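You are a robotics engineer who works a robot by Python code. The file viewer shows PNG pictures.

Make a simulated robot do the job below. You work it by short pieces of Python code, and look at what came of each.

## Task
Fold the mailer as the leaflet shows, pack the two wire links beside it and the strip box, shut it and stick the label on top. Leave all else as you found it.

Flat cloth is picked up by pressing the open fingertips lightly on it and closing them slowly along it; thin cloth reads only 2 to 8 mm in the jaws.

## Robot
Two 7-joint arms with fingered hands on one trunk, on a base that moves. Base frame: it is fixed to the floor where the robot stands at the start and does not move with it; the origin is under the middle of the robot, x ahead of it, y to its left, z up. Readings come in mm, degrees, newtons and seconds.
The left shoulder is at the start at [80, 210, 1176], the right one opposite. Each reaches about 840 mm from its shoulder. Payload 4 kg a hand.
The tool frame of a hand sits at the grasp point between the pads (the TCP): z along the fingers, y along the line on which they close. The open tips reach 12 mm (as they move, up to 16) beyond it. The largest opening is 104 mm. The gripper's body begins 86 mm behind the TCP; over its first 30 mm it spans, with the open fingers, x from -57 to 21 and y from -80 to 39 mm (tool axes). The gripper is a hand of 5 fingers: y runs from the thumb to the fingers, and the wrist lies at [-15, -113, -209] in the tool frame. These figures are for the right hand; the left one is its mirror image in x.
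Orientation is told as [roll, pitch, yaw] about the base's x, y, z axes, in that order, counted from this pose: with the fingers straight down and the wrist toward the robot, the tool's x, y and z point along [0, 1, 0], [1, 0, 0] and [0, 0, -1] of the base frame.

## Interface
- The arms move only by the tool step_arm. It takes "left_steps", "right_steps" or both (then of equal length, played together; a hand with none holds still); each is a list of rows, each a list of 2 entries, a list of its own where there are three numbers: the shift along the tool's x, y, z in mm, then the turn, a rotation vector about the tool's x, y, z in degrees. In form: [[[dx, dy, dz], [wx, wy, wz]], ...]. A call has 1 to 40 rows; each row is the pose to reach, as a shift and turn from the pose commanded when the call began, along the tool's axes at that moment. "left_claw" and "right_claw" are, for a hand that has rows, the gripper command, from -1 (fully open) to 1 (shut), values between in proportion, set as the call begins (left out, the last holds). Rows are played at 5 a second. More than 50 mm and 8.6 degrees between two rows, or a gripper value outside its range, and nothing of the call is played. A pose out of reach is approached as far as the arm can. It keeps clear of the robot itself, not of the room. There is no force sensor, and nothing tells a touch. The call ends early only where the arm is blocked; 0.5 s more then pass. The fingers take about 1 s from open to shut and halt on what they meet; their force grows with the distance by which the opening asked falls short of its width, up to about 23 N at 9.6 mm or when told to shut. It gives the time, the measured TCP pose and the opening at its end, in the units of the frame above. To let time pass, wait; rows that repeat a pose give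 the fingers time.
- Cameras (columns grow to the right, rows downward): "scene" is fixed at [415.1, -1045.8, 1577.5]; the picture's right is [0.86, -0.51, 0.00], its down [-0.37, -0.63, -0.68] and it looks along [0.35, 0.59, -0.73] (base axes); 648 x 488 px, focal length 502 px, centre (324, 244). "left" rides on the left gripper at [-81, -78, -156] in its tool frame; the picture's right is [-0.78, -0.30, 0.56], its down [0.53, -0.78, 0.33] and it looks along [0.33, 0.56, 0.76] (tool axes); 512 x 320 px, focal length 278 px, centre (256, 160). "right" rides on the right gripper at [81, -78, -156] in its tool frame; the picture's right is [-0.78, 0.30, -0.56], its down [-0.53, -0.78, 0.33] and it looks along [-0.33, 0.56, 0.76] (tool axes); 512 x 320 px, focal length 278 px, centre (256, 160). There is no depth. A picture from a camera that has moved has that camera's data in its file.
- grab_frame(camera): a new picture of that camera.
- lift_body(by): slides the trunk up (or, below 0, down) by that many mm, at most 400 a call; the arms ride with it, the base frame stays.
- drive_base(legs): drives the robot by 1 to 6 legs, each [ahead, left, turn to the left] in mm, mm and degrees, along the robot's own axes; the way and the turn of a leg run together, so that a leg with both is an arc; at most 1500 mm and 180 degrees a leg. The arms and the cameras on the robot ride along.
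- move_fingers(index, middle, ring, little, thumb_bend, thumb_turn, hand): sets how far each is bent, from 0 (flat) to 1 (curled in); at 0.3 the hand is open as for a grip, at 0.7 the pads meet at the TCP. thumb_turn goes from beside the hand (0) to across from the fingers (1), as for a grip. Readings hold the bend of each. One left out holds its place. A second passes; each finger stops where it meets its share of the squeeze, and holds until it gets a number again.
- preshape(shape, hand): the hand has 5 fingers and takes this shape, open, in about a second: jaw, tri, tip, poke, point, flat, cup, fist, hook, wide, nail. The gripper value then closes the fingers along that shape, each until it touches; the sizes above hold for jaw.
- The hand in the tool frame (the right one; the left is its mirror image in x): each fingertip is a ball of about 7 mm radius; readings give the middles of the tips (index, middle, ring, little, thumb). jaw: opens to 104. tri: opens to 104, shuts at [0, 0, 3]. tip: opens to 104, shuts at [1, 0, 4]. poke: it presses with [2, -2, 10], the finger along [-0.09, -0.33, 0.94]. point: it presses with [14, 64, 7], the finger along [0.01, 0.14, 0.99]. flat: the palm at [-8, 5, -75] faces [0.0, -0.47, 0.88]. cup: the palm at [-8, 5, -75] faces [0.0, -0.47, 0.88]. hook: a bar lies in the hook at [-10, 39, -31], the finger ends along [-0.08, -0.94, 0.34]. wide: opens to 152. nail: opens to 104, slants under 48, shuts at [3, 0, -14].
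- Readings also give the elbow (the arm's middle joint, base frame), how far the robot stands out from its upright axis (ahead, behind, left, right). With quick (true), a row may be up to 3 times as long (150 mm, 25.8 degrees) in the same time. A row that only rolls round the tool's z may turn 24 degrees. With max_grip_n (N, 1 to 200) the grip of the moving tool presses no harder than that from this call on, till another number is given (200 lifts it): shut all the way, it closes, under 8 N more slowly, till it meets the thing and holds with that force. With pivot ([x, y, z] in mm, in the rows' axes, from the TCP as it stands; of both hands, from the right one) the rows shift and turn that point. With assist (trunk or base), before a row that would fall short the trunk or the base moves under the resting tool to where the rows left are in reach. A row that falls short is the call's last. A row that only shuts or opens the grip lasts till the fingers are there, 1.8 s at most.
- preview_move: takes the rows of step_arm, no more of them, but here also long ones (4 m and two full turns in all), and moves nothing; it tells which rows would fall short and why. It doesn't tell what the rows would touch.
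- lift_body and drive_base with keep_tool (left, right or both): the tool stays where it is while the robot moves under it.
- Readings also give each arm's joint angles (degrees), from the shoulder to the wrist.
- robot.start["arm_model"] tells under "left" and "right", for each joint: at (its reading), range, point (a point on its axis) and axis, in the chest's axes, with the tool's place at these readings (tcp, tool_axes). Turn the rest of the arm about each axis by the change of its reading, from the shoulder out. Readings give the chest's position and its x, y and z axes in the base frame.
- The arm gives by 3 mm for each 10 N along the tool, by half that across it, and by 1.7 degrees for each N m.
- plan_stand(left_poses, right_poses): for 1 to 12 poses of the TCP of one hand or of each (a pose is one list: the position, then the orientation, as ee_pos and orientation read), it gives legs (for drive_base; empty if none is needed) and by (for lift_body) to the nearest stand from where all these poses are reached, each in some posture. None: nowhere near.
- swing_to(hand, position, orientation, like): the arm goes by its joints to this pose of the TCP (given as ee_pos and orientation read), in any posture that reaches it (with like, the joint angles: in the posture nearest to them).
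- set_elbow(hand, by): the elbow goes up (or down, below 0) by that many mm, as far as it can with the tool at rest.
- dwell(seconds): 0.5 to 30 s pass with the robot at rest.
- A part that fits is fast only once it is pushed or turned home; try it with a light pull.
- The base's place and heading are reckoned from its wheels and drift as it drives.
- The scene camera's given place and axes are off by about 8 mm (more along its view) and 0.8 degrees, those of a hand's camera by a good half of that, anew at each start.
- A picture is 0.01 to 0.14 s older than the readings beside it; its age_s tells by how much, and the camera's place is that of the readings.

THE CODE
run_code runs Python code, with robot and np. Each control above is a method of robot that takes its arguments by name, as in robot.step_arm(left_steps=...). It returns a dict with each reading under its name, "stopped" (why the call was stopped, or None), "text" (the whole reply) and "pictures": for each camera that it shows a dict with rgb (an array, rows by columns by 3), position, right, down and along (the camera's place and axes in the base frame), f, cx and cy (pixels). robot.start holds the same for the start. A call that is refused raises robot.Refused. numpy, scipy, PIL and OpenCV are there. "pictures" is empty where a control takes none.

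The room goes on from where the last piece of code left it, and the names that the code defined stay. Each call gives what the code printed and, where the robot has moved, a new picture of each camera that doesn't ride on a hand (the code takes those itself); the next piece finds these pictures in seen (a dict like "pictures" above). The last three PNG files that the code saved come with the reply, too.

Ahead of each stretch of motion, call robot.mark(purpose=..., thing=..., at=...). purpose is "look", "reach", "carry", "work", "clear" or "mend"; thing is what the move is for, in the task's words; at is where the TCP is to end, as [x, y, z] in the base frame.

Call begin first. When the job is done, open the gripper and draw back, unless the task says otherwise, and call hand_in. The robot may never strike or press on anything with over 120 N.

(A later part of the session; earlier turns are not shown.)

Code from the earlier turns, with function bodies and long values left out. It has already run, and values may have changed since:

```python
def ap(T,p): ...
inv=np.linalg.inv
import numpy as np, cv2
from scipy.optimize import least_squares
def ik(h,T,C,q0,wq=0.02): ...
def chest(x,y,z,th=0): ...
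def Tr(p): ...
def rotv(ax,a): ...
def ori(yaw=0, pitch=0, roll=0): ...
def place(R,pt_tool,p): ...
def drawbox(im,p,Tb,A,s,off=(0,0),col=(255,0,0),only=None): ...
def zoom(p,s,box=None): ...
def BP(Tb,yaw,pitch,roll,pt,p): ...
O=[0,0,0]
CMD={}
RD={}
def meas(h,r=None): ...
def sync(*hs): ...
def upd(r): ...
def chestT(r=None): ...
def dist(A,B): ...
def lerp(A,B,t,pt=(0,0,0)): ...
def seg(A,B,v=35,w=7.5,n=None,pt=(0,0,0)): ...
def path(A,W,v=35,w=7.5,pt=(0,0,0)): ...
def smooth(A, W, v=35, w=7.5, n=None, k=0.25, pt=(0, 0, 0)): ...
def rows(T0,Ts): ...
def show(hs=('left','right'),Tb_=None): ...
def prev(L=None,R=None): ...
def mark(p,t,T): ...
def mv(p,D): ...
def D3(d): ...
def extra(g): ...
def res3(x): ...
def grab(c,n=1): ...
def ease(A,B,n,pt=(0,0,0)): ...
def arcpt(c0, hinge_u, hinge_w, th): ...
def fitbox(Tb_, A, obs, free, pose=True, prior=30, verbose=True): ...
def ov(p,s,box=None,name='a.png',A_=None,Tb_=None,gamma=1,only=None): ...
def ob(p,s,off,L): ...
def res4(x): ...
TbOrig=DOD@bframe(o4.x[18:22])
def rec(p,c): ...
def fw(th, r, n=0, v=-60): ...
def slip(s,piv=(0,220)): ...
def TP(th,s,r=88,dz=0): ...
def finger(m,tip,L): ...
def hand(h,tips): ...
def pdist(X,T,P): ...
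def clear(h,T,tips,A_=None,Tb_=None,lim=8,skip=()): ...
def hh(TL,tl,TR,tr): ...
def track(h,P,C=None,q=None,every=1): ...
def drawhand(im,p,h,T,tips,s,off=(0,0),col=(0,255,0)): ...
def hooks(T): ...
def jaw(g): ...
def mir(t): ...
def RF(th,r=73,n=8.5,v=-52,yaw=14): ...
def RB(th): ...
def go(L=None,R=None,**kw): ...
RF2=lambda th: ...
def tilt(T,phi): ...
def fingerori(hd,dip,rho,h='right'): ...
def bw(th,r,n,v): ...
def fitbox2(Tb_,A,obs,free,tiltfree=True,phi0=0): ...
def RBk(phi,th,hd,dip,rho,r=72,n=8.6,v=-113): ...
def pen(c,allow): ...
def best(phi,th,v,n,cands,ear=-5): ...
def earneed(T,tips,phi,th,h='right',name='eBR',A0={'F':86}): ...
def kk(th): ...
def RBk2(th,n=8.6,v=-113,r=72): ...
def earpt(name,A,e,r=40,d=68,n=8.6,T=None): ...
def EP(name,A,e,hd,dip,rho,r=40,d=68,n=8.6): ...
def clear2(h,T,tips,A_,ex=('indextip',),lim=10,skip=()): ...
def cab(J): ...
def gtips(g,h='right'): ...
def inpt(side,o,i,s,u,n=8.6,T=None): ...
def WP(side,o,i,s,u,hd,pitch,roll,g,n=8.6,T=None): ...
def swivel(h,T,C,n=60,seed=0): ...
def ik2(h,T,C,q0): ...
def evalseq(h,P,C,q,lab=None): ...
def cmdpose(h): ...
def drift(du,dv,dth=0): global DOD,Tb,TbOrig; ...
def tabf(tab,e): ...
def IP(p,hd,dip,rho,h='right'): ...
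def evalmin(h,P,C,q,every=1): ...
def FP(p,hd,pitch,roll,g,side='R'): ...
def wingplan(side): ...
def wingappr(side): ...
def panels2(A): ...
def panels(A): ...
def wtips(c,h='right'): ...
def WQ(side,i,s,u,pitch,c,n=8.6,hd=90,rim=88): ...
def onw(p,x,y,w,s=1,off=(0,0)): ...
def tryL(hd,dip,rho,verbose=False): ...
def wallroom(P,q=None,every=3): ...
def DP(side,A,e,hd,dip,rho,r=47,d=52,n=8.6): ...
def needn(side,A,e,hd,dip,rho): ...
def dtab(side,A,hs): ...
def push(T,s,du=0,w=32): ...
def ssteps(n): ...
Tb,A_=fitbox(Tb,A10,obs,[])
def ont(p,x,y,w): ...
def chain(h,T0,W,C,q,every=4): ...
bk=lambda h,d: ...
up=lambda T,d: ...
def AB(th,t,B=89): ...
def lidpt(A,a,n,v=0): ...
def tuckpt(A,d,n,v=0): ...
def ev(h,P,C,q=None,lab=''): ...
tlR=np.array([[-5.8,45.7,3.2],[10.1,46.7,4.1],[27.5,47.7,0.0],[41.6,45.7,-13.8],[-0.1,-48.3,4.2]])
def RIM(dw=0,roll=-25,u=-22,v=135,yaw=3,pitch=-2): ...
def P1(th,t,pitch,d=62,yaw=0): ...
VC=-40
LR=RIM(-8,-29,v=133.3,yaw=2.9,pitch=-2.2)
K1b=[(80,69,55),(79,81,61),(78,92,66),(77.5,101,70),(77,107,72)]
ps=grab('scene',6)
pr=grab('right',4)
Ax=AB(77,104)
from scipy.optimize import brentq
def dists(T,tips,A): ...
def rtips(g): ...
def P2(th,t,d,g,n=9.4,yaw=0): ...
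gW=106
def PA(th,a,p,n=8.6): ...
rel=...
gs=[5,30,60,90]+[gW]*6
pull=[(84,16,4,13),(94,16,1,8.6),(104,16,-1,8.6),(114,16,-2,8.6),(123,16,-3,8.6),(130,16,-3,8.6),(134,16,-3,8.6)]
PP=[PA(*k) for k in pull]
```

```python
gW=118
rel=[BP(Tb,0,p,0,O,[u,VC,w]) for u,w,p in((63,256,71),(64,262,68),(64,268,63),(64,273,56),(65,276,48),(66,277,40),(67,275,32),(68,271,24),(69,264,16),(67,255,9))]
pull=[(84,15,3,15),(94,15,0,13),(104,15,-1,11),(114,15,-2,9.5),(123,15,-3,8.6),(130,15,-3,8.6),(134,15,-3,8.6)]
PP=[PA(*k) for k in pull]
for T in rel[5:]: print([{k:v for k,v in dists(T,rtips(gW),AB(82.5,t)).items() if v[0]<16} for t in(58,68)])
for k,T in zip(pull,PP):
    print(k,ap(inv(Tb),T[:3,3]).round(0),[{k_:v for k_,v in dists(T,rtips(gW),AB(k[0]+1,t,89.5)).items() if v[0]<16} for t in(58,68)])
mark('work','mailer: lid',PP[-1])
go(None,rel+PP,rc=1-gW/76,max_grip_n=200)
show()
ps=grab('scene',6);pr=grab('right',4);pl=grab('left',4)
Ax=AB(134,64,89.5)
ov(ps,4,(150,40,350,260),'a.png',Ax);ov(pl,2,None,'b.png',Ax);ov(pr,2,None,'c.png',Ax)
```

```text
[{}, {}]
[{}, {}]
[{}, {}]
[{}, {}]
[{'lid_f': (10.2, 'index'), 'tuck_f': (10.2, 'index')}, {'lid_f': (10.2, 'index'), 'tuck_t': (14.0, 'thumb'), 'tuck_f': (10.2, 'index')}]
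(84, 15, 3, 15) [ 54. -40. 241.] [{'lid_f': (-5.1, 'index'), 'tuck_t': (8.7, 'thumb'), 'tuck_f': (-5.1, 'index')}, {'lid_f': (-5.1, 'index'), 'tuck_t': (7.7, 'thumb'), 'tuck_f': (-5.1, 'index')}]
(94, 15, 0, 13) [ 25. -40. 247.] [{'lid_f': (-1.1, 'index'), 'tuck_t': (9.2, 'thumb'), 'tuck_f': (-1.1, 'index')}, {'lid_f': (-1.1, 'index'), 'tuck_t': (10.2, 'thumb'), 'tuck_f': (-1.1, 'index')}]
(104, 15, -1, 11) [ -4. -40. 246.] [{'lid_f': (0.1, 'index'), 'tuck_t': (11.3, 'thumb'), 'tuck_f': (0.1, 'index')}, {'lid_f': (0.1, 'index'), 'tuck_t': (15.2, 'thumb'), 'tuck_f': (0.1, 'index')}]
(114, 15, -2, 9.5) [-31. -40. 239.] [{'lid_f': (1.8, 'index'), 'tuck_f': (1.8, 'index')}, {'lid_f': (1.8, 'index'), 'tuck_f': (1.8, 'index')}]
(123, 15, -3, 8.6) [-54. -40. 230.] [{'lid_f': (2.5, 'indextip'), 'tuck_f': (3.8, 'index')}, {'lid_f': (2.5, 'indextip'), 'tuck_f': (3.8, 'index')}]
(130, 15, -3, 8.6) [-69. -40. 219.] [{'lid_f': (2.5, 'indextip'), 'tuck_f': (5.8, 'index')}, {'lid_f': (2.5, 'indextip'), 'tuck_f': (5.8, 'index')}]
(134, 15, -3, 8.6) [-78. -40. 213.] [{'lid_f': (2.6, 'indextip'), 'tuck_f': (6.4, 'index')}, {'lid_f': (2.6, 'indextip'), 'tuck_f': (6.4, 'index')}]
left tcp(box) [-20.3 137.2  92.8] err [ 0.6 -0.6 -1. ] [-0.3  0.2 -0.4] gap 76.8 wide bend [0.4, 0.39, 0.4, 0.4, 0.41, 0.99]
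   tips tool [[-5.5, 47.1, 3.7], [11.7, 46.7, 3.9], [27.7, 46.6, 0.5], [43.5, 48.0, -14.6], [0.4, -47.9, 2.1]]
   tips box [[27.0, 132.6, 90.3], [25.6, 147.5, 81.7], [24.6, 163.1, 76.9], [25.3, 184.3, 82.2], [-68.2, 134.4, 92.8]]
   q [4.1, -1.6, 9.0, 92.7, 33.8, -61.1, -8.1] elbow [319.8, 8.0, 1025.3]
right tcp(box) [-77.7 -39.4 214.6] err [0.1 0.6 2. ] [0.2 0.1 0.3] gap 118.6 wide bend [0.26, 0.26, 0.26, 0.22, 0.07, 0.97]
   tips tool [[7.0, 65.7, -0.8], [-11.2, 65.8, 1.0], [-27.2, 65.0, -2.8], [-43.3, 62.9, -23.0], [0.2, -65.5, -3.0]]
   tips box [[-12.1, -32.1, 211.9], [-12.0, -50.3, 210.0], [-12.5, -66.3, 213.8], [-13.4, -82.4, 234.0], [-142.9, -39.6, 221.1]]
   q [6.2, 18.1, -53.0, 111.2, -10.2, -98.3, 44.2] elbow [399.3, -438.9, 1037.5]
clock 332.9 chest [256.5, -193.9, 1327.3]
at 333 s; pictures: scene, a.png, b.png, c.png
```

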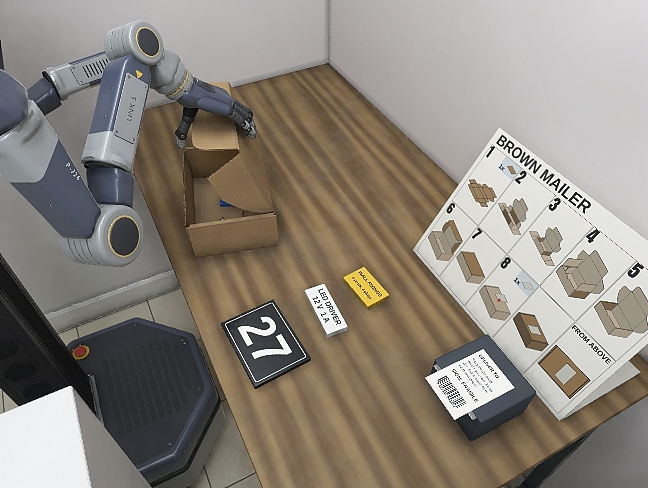

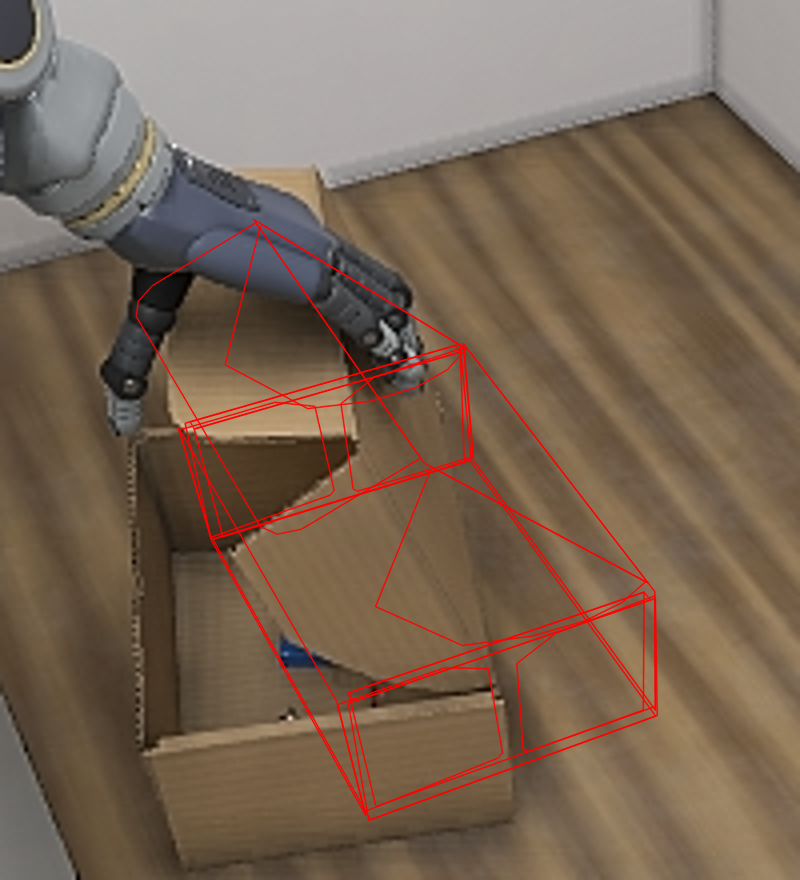

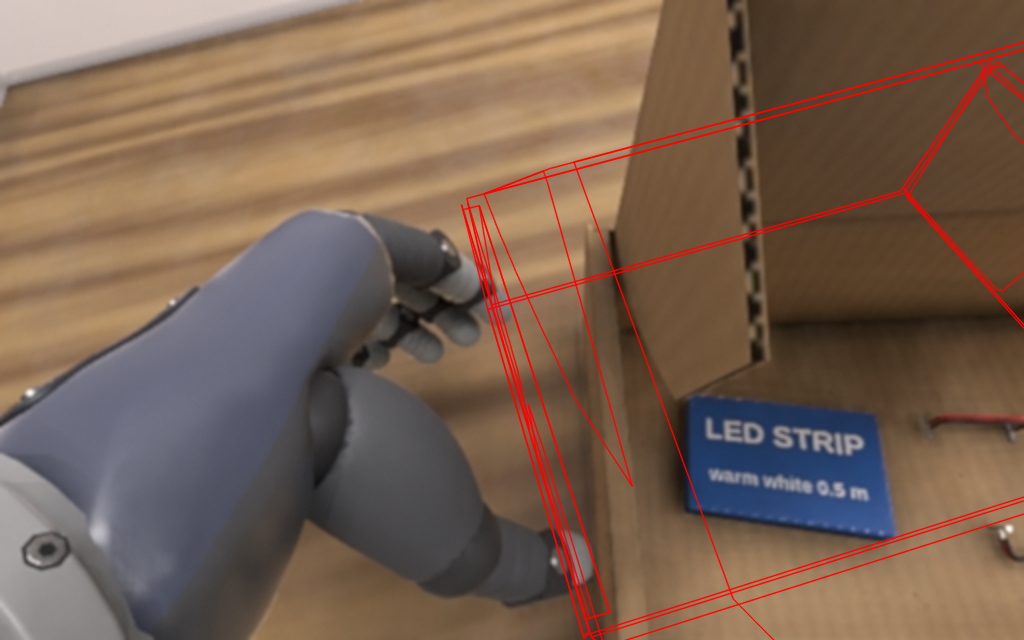

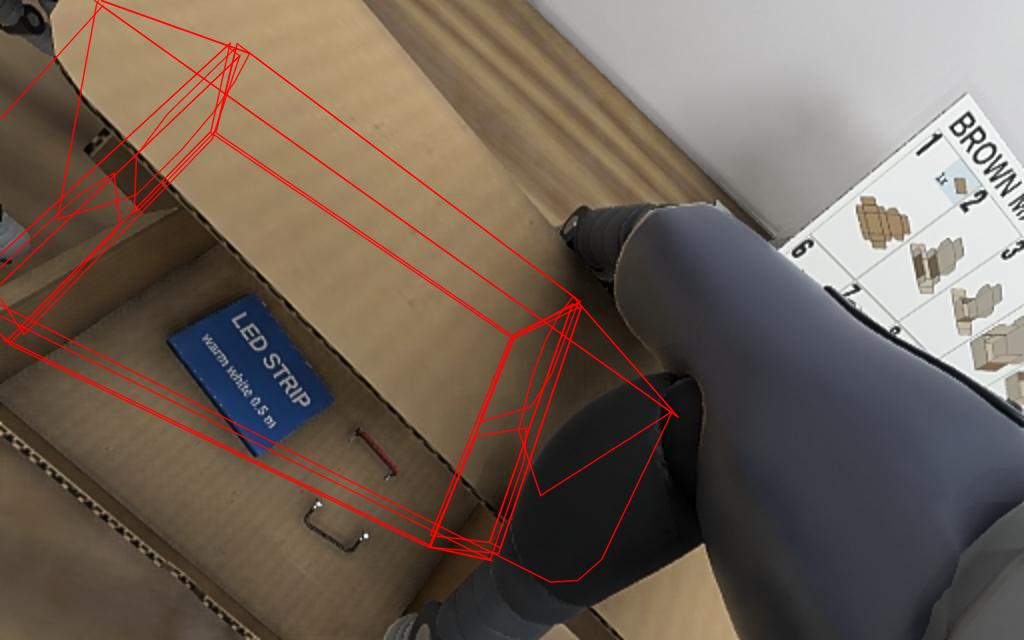

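```python
S=lambda x,y:(150+x/4,40+y/4)
obs=[(ps,'base',(-87.5,-134),*S(187,868)),(ps,'base',(87.5,-134),*S(512,820)),(ps,'F',(-174,-130),*S(143,748)),(ps,'F',(-174,130),*S(130,437)),
(ps,'lid',(344,-122),*S(355,440)),(ps,'lid',(344,122),*S(318,168)),(ps,'dR',(310,-201),*S(232,552)),
(pl,'dL',(310,201),760/2,362/2),(pl,'dL',(248,201),678/2,398/2),(pl,'B',(175,130),610/2,232/2),(pr,'dL',(310,201),90/2,152/2)]
Tb_h=Tb.copy()
T0=Tb@chest(-60,-40,0,-15)
Tb,A11=fitbox(T0,dict(AB(112,64),F=87),obs,['lid','dR','dL'])
print(ap(inv(TbOrig),Tb[:3,3]),np.degrees(np.arctan2(*(inv(TbOrig)@Tb)[[1,0],0])))
print([ap(inv(TbOrig)@Tb,[u,v,0]).round(0) for u in(-88,88) for v in(-134,134)])
ov(ps,4,(150,40,350,280),'a.png',A11);ov(pl,2,None,'b.png',A11);ov(pr,2,None,'c.png',A11)
show()
```

```text
shift [-13.53  19.28  -0.82] {'lid': 18.7, 'dR': 94.0, 'dL': 95.6} res [-1.3  1.3 -0.4  0.9 -1.2  0.9 -0.3  0.5  1.4  0.9 -0.2  0.   0.8  0.  -0.5 -0.6  0.9 -0.1 -8.9 -1.9 -1.1  3. ]
[-53.01 -49.86   0.  ] -15.527468956717826
[array([-174., -155.,    0.]), array([-102.,  103.,    0.]), array([  -4., -203.,    0.]), array([68., 56.,  0.])]
left tcp(box) [  3.7 162.2  92.8] err [ 0.7 -0.4 -1. ] [-0.3  0.1 -0.4] gap 76.8 wide bend [0.4, 0.39, 0.4, 0.4, 0.41, 0.99]
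   tips tool [[-5.5, 47.1, 3.7], [11.7, 46.7, 3.9], [27.7, 46.6, 0.5], [43.5, 48.0, -14.6], [0.4, -47.9, 2.1]]
   tips box [[50.4, 170.7, 90.3], [45.0, 184.6, 81.7], [39.8, 199.4, 76.9], [34.7, 220.0, 82.2], [-41.6, 146.5, 92.8]]
   q [4.1, -1.6, 9.0, 92.7, 33.8, -61.1, -8.1] elbow [319.8, 8.0, 1025.3]
right tcp(box) [ -3.4 -23.3 214.6] err [-0.1  0.6  2. ] [0.2 0.2 0.3] gap 118.6 wide bend [0.26, 0.26, 0.26, 0.22, 0.07, 0.97]
   tips tool [[7.0, 65.7, -0.8], [-11.2, 65.8, 1.0], [-27.2, 65.0, -2.8], [-43.3, 62.9, -23.0], [0.2, -65.5, -3.0]]
   tips box [[57.7, 1.6, 211.9], [62.8, -15.9, 210.0], [66.7, -31.4, 213.8], [70.2, -47.2, 234.0], [-66.1, -41.3, 221.1]]
   q [6.2, 18.1, -53.0, 111.2, -10.2, -98.3, 44.2] elbow [399.3, -438.9, 1037.5]
clock 332.9 chest [256.5, -193.9, 1327.3]
at 333 s; pictures: a.png, b.png, c.png
```

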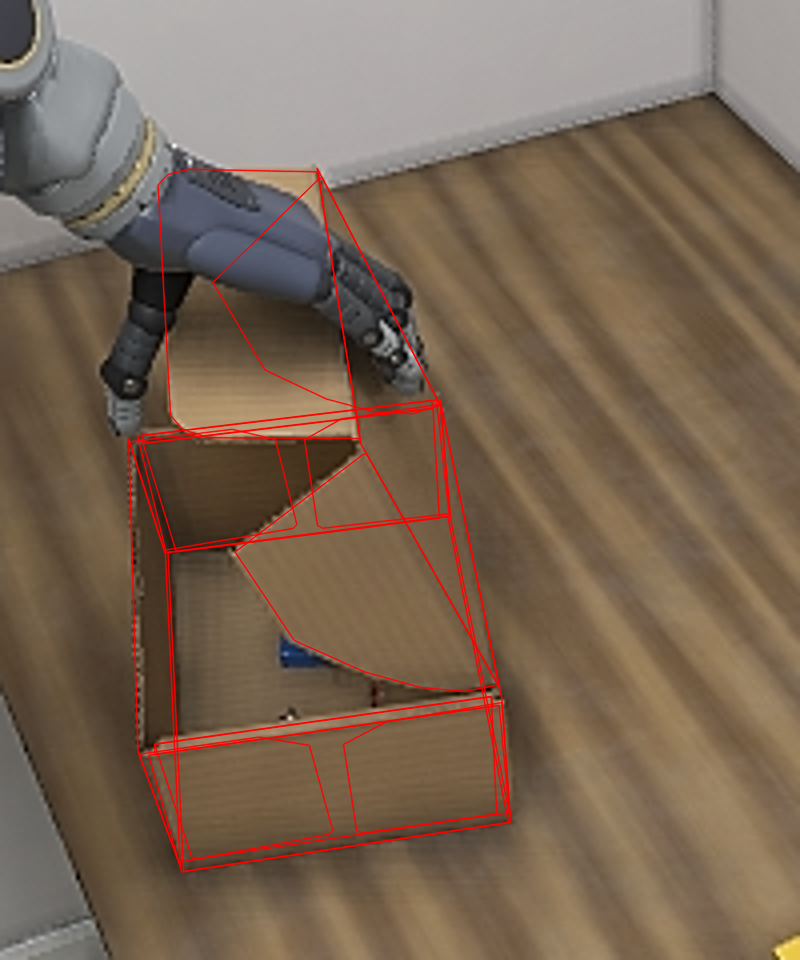

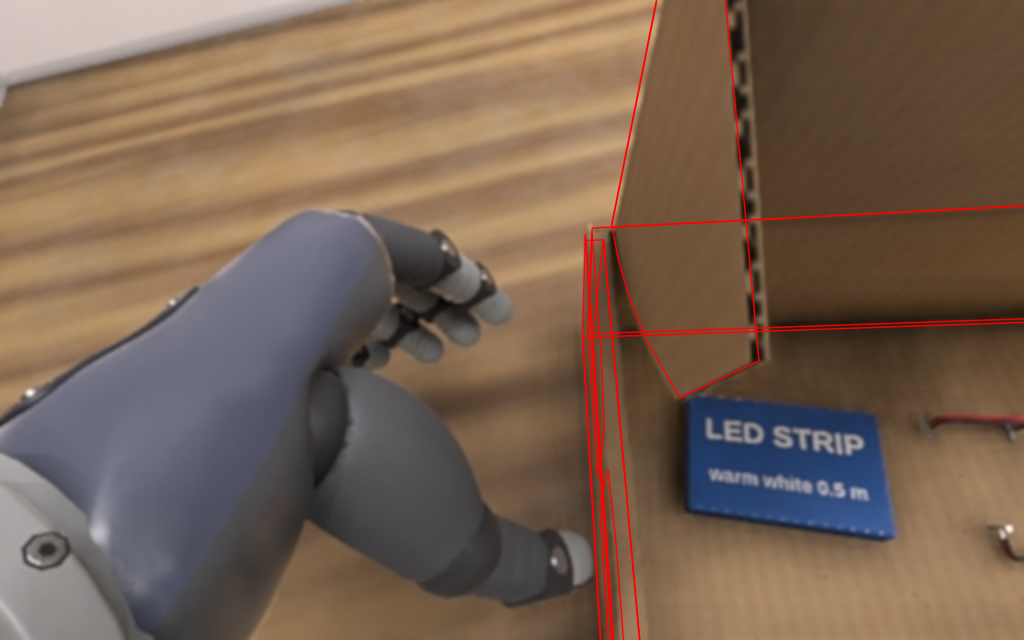

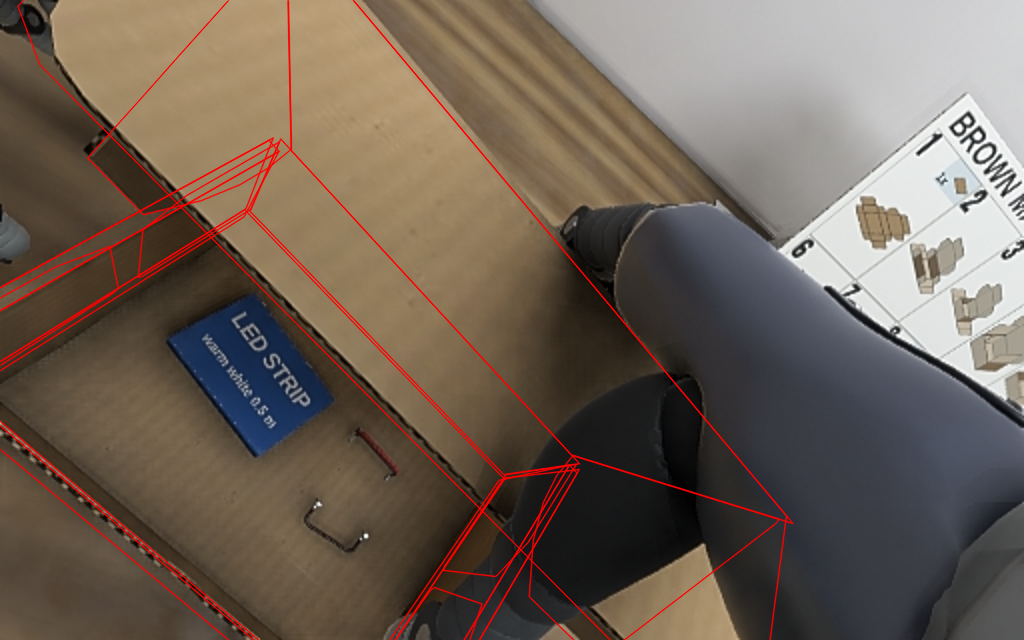

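```python
pl8=grab('left',10);ps8=grab('scene',10)
print(ap(inv(Tb),pl8['position']).round(0))
ov(pl8,10,(280,100,350,210),'a.png',None,gamma=0.6)
ov(ps8,14,(230,190,285,225),'b.png',None,gamma=0.75)
ov(pl8,10,(280,100,350,210),'c.png',A11,gamma=0.6,only=['dL','rL','B','lid'])
```

```text
[-66. 144. 276.]
at 333 s; pictures: a.png, b.png, c.png
```

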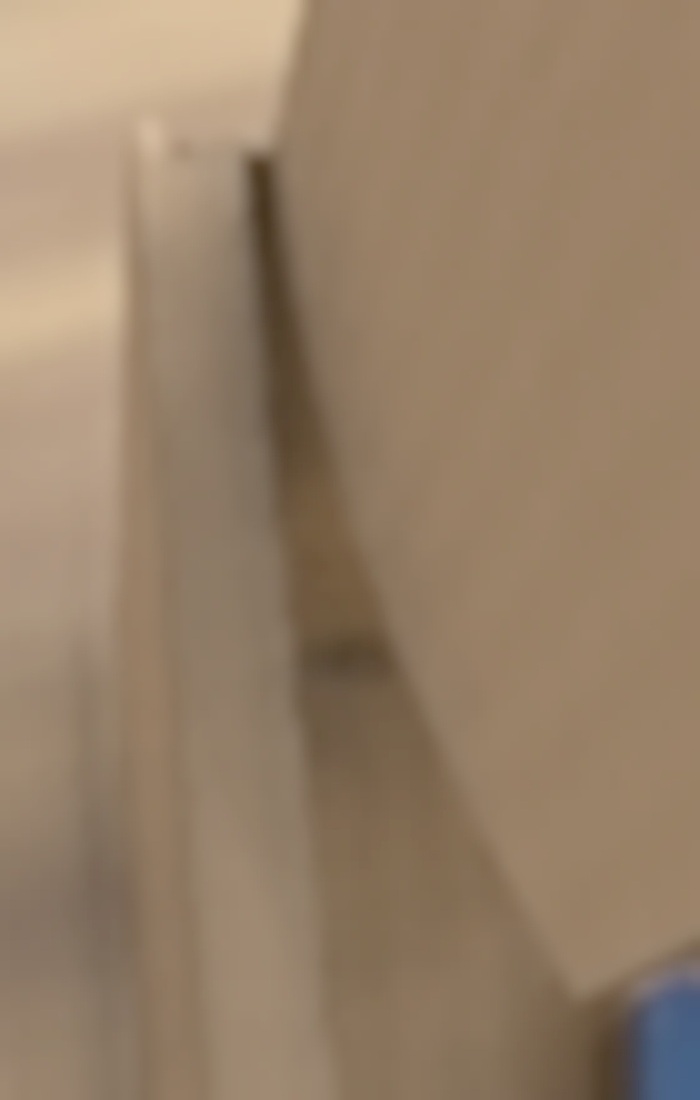

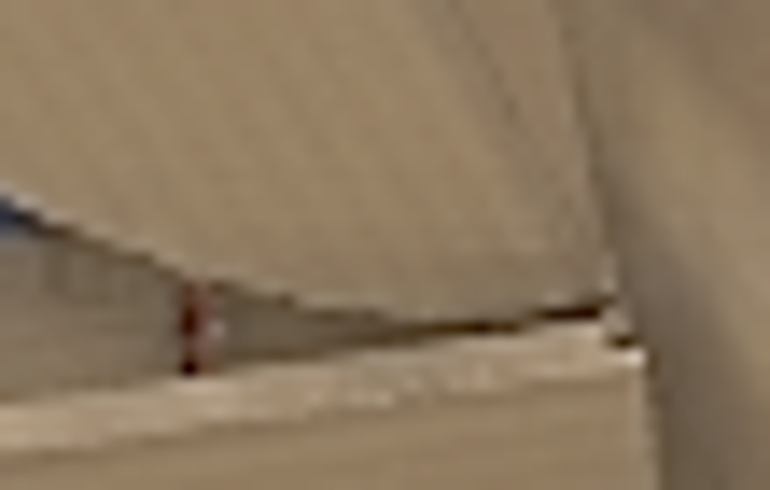

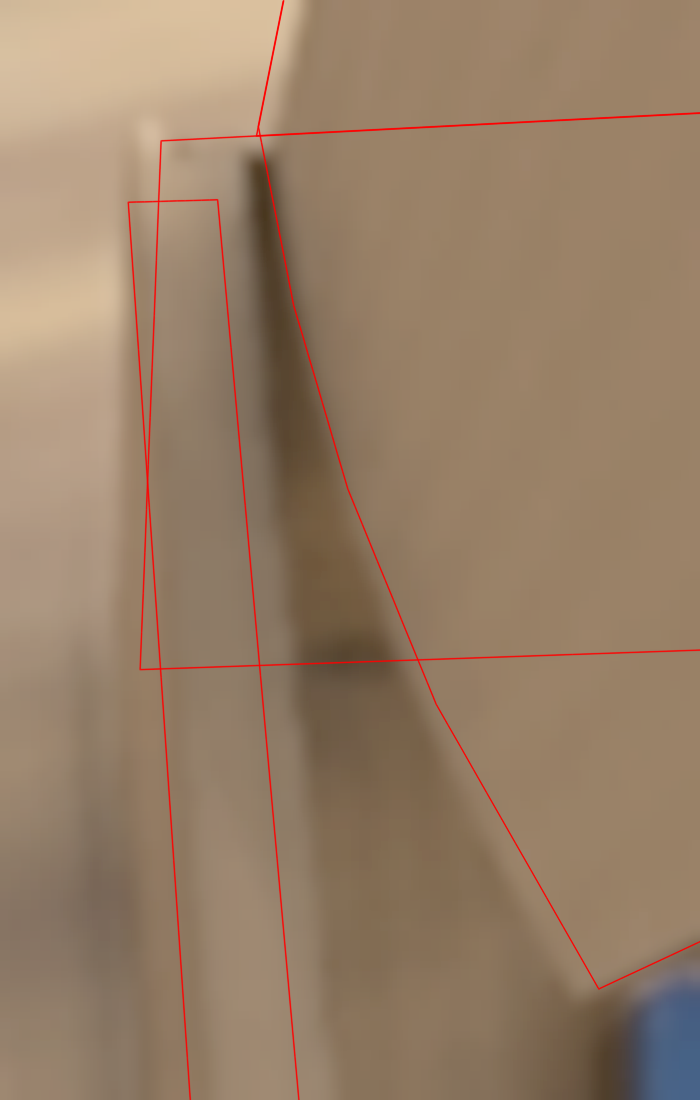

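```python
Z=lambda x,y:(280+x/10,100+y/10)
print('inner',[onw(pl8,*Z(x,y),89.5).round(1) for x,y in((250,200),(290,600),(335,1090))])
print('outer',[onw(pl8,*Z(x,y),89.5).round(1) for x,y in((140,130),(172,600),(208,1090))])
ov(pl8,8,(270,220,350,320),'a.png',None,gamma=0.7)
pr8=grab('right',8)
ov(pr8,4,(0,130,200,320),'b.png',A11,gamma=0.7)
print(ap(inv(Tb),chestT()[:3,3]))
```

```text
inner [array([ 84. , 122.9,  89.5]), array([ 44.8, 122.8,  89.5]), array([  5. , 123. ,  89.5])]
outer [array([ 92.3, 131.6,  89.5]), array([ 45.2, 131.8,  89.5]), array([  5.2, 131.7,  89.5])]
[-394.28 -115.95  547.3 ]
at 333 s; pictures: a.png, b.png
```

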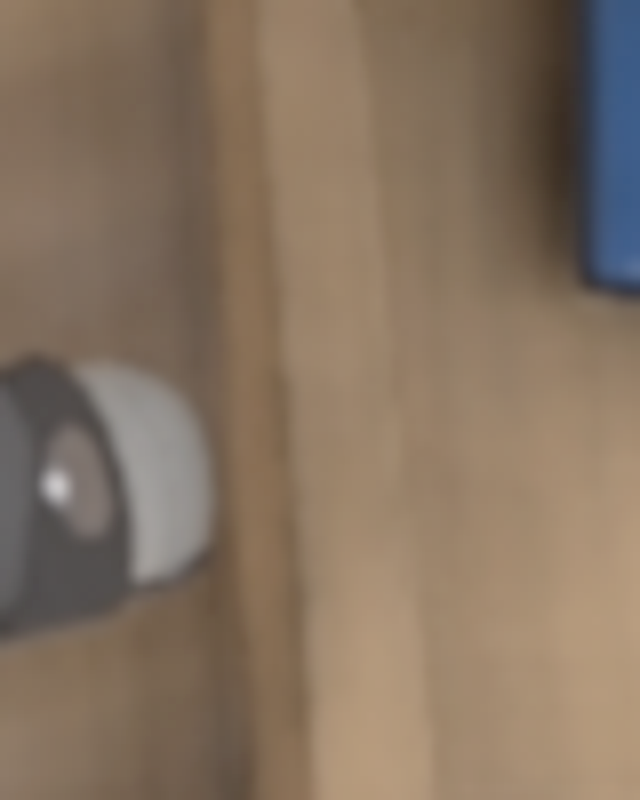

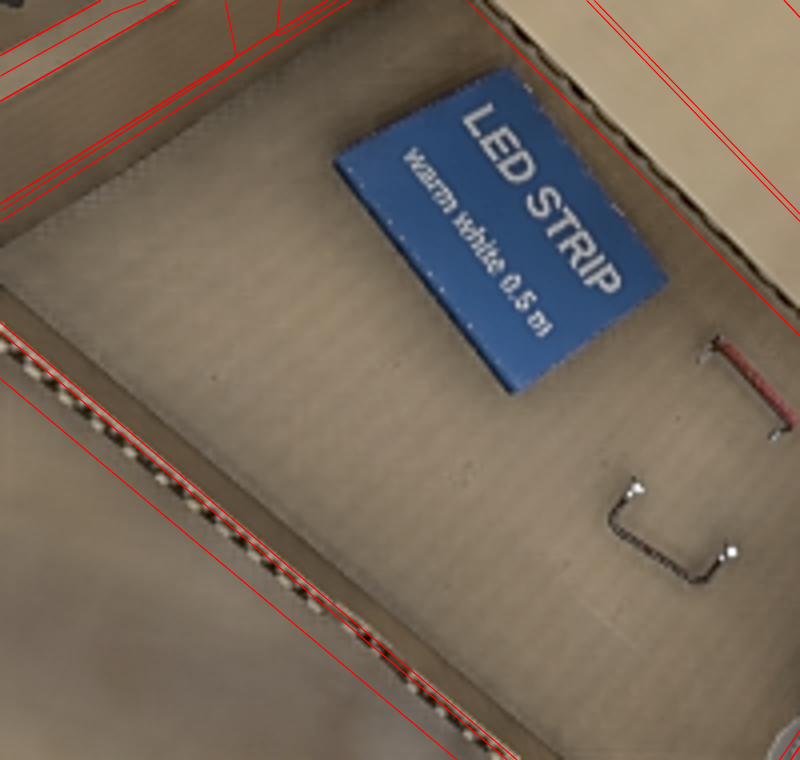

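```python
print('thumb extent',onw(pl8,270+215/8,220+490/8,93).round(1),'index extent',onw(pl8,513/2,308/2,90.5).round(1))
tlR=np.array(RD['r']['left_fingertips'])
def RIM(w,v=129.5,u=-20,roll=-25):
    def f(x):
        X=ap(inv(Tb)@BP(Tb,x[0],x[1],roll,(tlR[0]+tlR[4])/2,[u,v,w]),tlR[[0,4]]);return [X[0,1]-X[1,1],X[0,2]-X[1,2]+0.6]
    x=least_squares(f,[3,-2]).x;return BP(Tb,x[0],x[1],roll,(tlR[0]+tlR[4])/2,[u,v,w])
print(ap(inv(Tb)@RIM(97),tlR).round(1))
PL=smooth(CMD['left'],[up(lerp(CMD['left'],RIM(92),0.15),20),RIM(114,133),RIM(103)],v=14,w=4)
for T in PL: print(ap(inv(Tb)@T,tlR[[0,4]]).round(0).tolist(),clear('left',T,tlR.tolist(),A11,lim=6),hh(T,tlR.tolist(),CMD['right'],rtips(118)))
prev(PL)
mark('mend','mailer',RIM(92))
go(PL,None)
show(['left'])
pl=grab('left',6);ov(pl,4,(200,100,360,320),'a.png',A11,gamma=0.7,only=['rL'])
```

```text
thumb extent [-41.9 137.4  93. ] index extent [ 51.5 163.3  90.5]
[[ 27.6 129.5  96.7]
 [ 26.1 144.9  89.3]
 [ 24.9 160.8  85.6]
 [ 25.1 181.6  92.6]
 [-67.6 129.5  97.3]]
[[48.0, 168.0, 103.0], [-44.0, 145.0, 105.0]] {} (84, 'cam', 'cam')
[[44.0, 160.0, 110.0], [-50.0, 142.0, 112.0]] {} (77, 'cam', 'cam')
[[39.0, 152.0, 112.0], [-55.0, 139.0, 114.0]] {} (73, 'cam', 'cam')
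[[34.0, 144.0, 113.0], [-60.0, 137.0, 114.0]] {} (70, 'cam', 'cam')
[[30.0, 136.0, 112.0], [-66.0, 134.0, 112.0]] {} (67, 'cam', 'cam')
[[28.0, 130.0, 103.0], [-68.0, 129.0, 103.0]] {'eFL': ('thumbtip', 5.8), 'dL': ('indextip', 5.0), 'oL': ('middletip', 4.7), 'rL': ('thumbtip', 4.6), 'iL': ('thumbtip', 5.3)} (70, 'cam', 'cam')
left every row is in reach
left fingertips at the last pose, as now bent (base frame): [[734.0, -99.0, 883.0], [738.0, -84.0, 876.0], [743.0, -68.0, 872.0], [749.0, -49.0, 879.0], [645.0, -68.0, 884.0]]
left tcp(box) [-19.5 131.6 105.4] err [ 0.3 -1.4  0.9] [ 0.1  0.2 -0.1] gap 76.8 wide bend [0.4, 0.39, 0.4, 0.4, 0.41, 0.99]
   tips tool [[-5.5, 47.1, 3.7], [11.7, 46.7, 3.9], [27.7, 46.6, 0.5], [43.5, 48.0, -14.6], [0.4, -47.9, 2.1]]
   tips box [[27.9, 128.0, 103.4], [26.3, 143.4, 96.0], [25.2, 159.3, 92.3], [25.5, 180.1, 99.3], [-67.3, 128.1, 104.3]]
   q [3.0, -2.4, 8.2, 96.9, 35.5, -69.4, -19.5] elbow [311.4, 11.0, 1028.7]
clock 334.6 chest [256.6, -193.8, 1327.3]
at 335 s; pictures: scene, a.png
```

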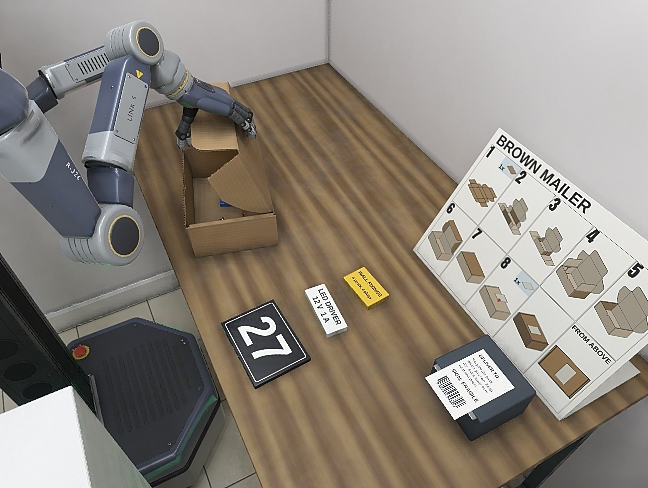

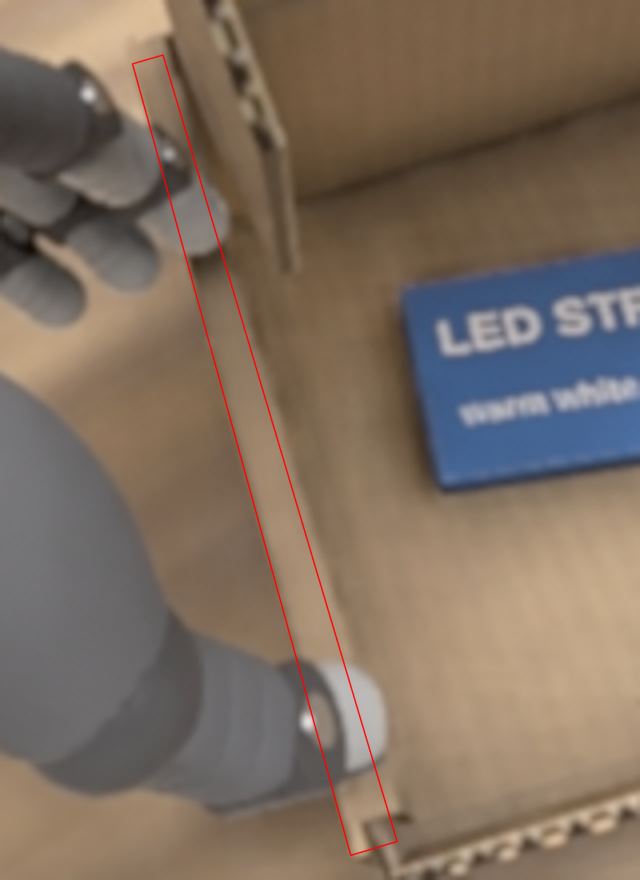

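```python
LR=RIM(89.8,130.3)
go([RIM(97,130),RIM(93,130.3),LR],None)
show(['left'])
def PA(th,a,p,n=8.6,yaw=0,v=None): return BP(Tb,yaw,p,0,rtips(gW)[1],lidpt(AB(th,64,89.5),a,n,(VC if v is None else v)-11))
print(ap(inv(Tb@panels(A11)['lid'][0])@meas('right'),RD['r']['right_fingertips']).round(1))
pull=[(109,34,-3,11,10,-16),(113,25,-3,10,5,-28),(117,18,-3,9.5,0,-40),(121,16,-3,8.6,0,-40)]
PP=[PA(*k) for k in pull]
for k,T in zip(pull,PP):
    print(k,ap(inv(Tb),T[:3,3]).round(0),{k_:v for k_,v in dists(T,rtips(gW),AB(k[0],63,89.5)).items() if v[0]<16},hh(LR,tlR.tolist(),T,rtips(gW)))
mark('work','mailer: lid',PP[-1])
go(None,PP)
show()
ps=grab('scene',6);pr=grab('right',4);pl=grab('left',4)
Ax=AB(121,63,89.5)
ov(ps,4,(150,40,350,280),'a.png',Ax);ov(pl,2,None,'b.png',Ax);ov(pr,2,None,'c.png',Ax)
```

```text
left tcp(box) [-18.  136.6  98.4] err [1.8 2.7 7.1] [-0.1  0.1  0.1] gap 81.9 wide bend [0.4, 0.39, 0.4, 0.4, 0.37, 0.97]
   tips tool [[-5.5, 47.1, 3.7], [11.7, 46.7, 3.9], [27.7, 46.6, 0.5], [43.5, 48.0, -14.6], [-3.0, -50.1, 2.6]]
   tips box [[29.4, 133.1, 96.5], [27.9, 148.5, 89.0], [26.7, 164.4, 85.3], [26.9, 185.2, 92.2], [-67.7, 129.5, 98.3]]
   q [3.3, -1.8, 8.6, 95.1, 36.0, -69.0, -20.6] elbow [318.9, 8.0, 1026.8]
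clock 335.7 chest [256.0, -193.8, 1326.0]
[[298.7  -1.   -5.9]
 [295.4 -17.  -10.3]
 [297.9 -32.6 -15.2]
 [316.2 -48.3 -24.7]
 [345.6 -43.  108.9]]
(109, 34, -3, 11, 10, -16) [-11. -28. 227.] {'lid_f': (-6.5, 'index'), 'tuck_t': (3.9, 'thumb'), 'tuck_f': (-6.5, 'index')} (86, 'cam', 'cam')
(113, 25, -3, 10, 5, -28) [-25. -34. 232.] {'lid_f': (-3.1, 'index'), 'tuck_t': (13.1, 'thumb'), 'tuck_f': (-3.1, 'index')} (89, 'cam', 'cam')
(117, 18, -3, 9.5, 0, -40) [-37. -40. 235.] {'lid_f': (-0.1, 'index'), 'tuck_f': (-0.0, 'index')} (90, 'cam', 'cam')
(121, 16, -3, 8.6, 0, -40) [-48. -40. 231.] {'lid_f': (-0.2, 'indextip'), 'tuck_f': (0.2, 'index')} (88, 'cam', 'cam')
left tcp(box) [-19.2 133.6  97.8] err [ 0.6 -0.2  6.5] [-0.3  0.9  0. ] gap 80.3 wide bend [0.39, 0.39, 0.4, 0.4, 0.4, 0.99]
   tips tool [[-5.5, 47.1, 3.7], [11.7, 46.7, 3.9], [27.7, 46.6, 0.5], [43.5, 48.0, -14.6], [-0.1, -48.2, 3.5]]
   tips box [[28.2, 130.1, 95.2], [26.6, 145.5, 87.7], [25.3, 161.4, 84.0], [25.7, 182.1, 90.9], [-67.2, 129.0, 96.3]]
   q [3.2, -1.7, 8.4, 94.9, 35.6, -69.2, -20.0] elbow [318.9, 8.0, 1026.8]
right tcp(box) [-48.3 -39.2 231.5] err [0.1 0.8 0.1] [-0.3  0.2  0.1] gap 118.6 wide bend [0.27, 0.26, 0.26, 0.22, 0.1, 0.98]
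   tips tool [[5.9, 65.8, -1.9], [-11.2, 65.8, 1.0], [-27.2, 65.0, -2.8], [-43.3, 62.9, -23.0], [-0.8, -65.7, -2.9]]
   tips box [[17.5, -33.1, 229.7], [17.4, -50.2, 226.9], [16.8, -66.2, 230.8], [15.9, -82.2, 251.2], [-113.7, -40.1, 238.1]]
   q [-2.2, 18.8, -54.9, 115.3, -18.5, -114.4, 62.7] elbow [404.0, -426.4, 1038.3]
clock 337.7 chest [257.7, -193.7, 1326.2]
at 338 s; pictures: scene, a.png, b.png, c.png
```

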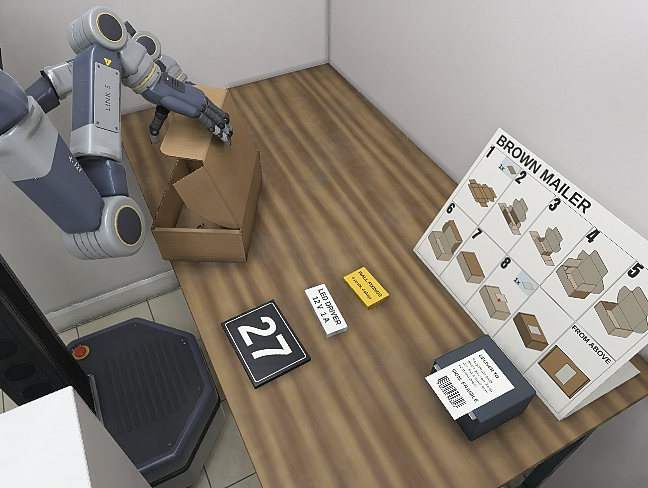

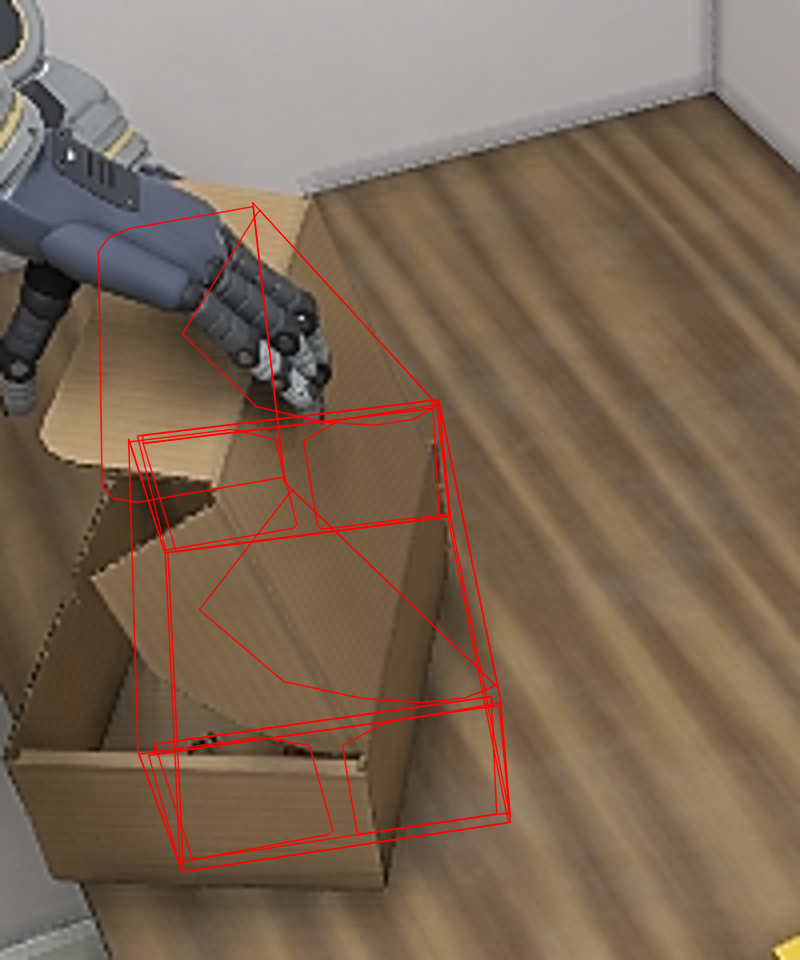

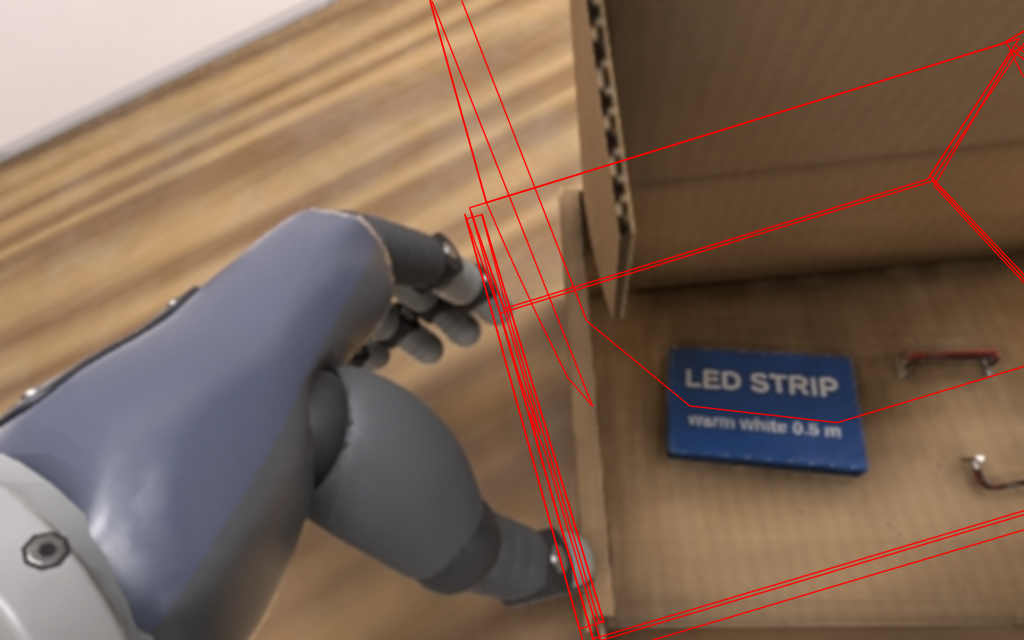

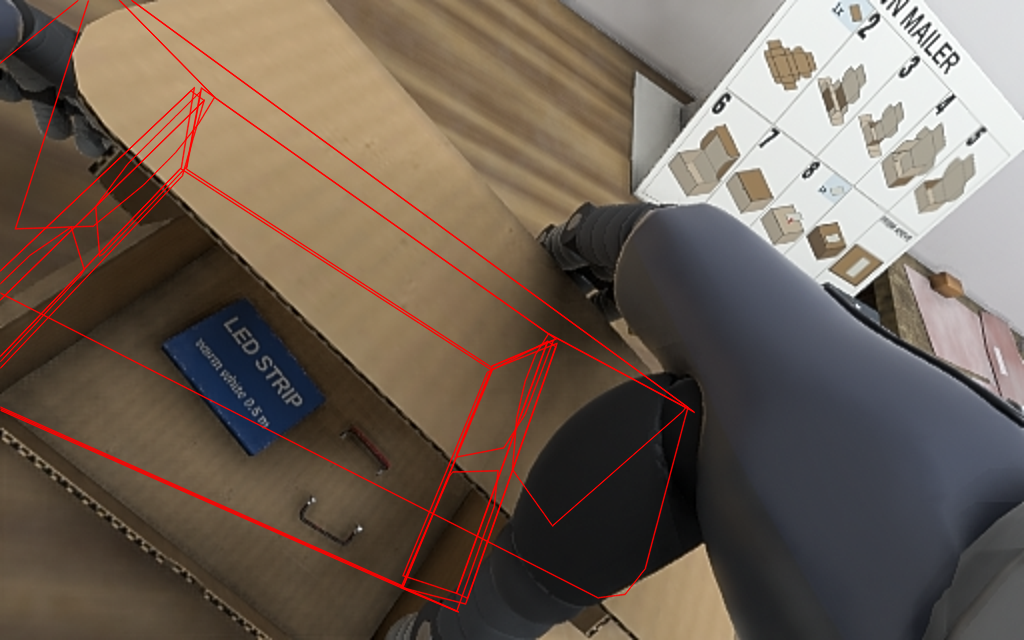

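```python
obs=[(ps,'base',(-87.5,-134),*S(52,880)),(ps,'base',(87.5,-134),*S(385,889)),(ps,'F',(-174,-130),*S(8,752)),(ps,'B',(175,-130),*S(368,762)),
(ps,'lid',(344,-122),*S(213,484)),(ps,'lid',(344,122),*S(310,196)),(ps,'dR',(310,-201),*S(92,577)),
(pl,'dL',(248,201),622/2,318/2),(pl,'B',(175,130),563/2,190/2),(pl,'rL',(-84.5,228.5),612/2,615/2),(pr,'dL',(310,201),93/2,168/2),(pr,'tuck',(426,60),150/2,180/2)]
Tb_h2=Tb.copy()
T0=Tb@Tr([-67,129,0])@chest(0,0,0,-12)@Tr([67,-129,0])
Tb,A11=fitbox(T0,dict(A11,tuck=62),obs[:-1],['lid','dR','dL'])
print(ap(inv(TbOrig),Tb[:3,3]),np.degrees(np.arctan2(*(inv(TbOrig)@Tb)[[1,0],0])))
print([ap(inv(TbOrig)@Tb,[u,v,0]).round(0) for u in(-88,88) for v in(-134,134)])
ov(ps,4,(135,40,335,280),'a.png',A11);ov(pl,2,None,'b.png',A11);ov(pr,2,None,'c.png',A11)
show();print(ap(inv(TbOrig)@meas('left'),RD['r']['left_fingertips'][4]))
```

```text
shift [-5.72 -7.29 -2.44] {'lid': 18.0, 'dR': 93.3, 'dL': 95.8} res [ 0.4 -0.1 -0.1  0.7 -1.   1.   0.3  1.3  0.8  2.2  0.9  0.5  1.4  0.4 -0.9 -0.7  0.4 -1.3 -3.4  6.1 -0.1  3.8]
[-91.68 -56.81   0.  ] -29.963634741562366
[array([-235., -129.,    0.]), array([-101.,  103.,    0.]), array([ -82., -217.,    0.]), array([51., 15.,  0.])]
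left tcp(box) [-21.8 150.   97.8] err [ 0.7 -0.1  6.5] [-0.5  0.8  0. ] gap 80.3 wide bend [0.39, 0.39, 0.4, 0.4, 0.4, 0.99]
   tips tool [[-5.5, 47.1, 3.7], [11.7, 46.7, 3.9], [27.7, 46.6, 0.5], [43.5, 48.0, -14.6], [-0.1, -48.2, 3.5]]
   tips box [[24.9, 158.3, 95.2], [19.5, 172.9, 87.7], [14.3, 187.9, 84.0], [9.5, 208.1, 90.9], [-67.3, 133.5, 96.3]]
   q [3.2, -1.7, 8.4, 94.9, 35.6, -69.2, -20.0] elbow [318.9, 8.0, 1026.8]
right tcp(box) [ -7.  -24.6 231.5] err [-0.1  0.8  0.1] [-0.3  0.1  0.1] gap 118.6 wide bend [0.27, 0.26, 0.26, 0.22, 0.1, 0.98]
   tips tool [[5.9, 65.8, -1.9], [-11.2, 65.8, 1.0], [-27.2, 65.0, -2.8], [-43.3, 62.9, -23.0], [-0.8, -65.7, -2.9]]
   tips box [[55.2, -2.3, 229.7], [59.4, -19.0, 226.9], [62.8, -34.6, 230.8], [65.9, -50.3, 251.2], [-70.1, -41.8, 238.1]]
   q [-2.2, 18.8, -54.9, 115.3, -18.5, -114.4, 62.7] elbow [404.0, -426.4, 1038.3]
clock 337.7 chest [257.7, -193.7, 1326.2]
[-83.26  92.44  96.28]
at 338 s; pictures: a.png, b.png, c.png
```

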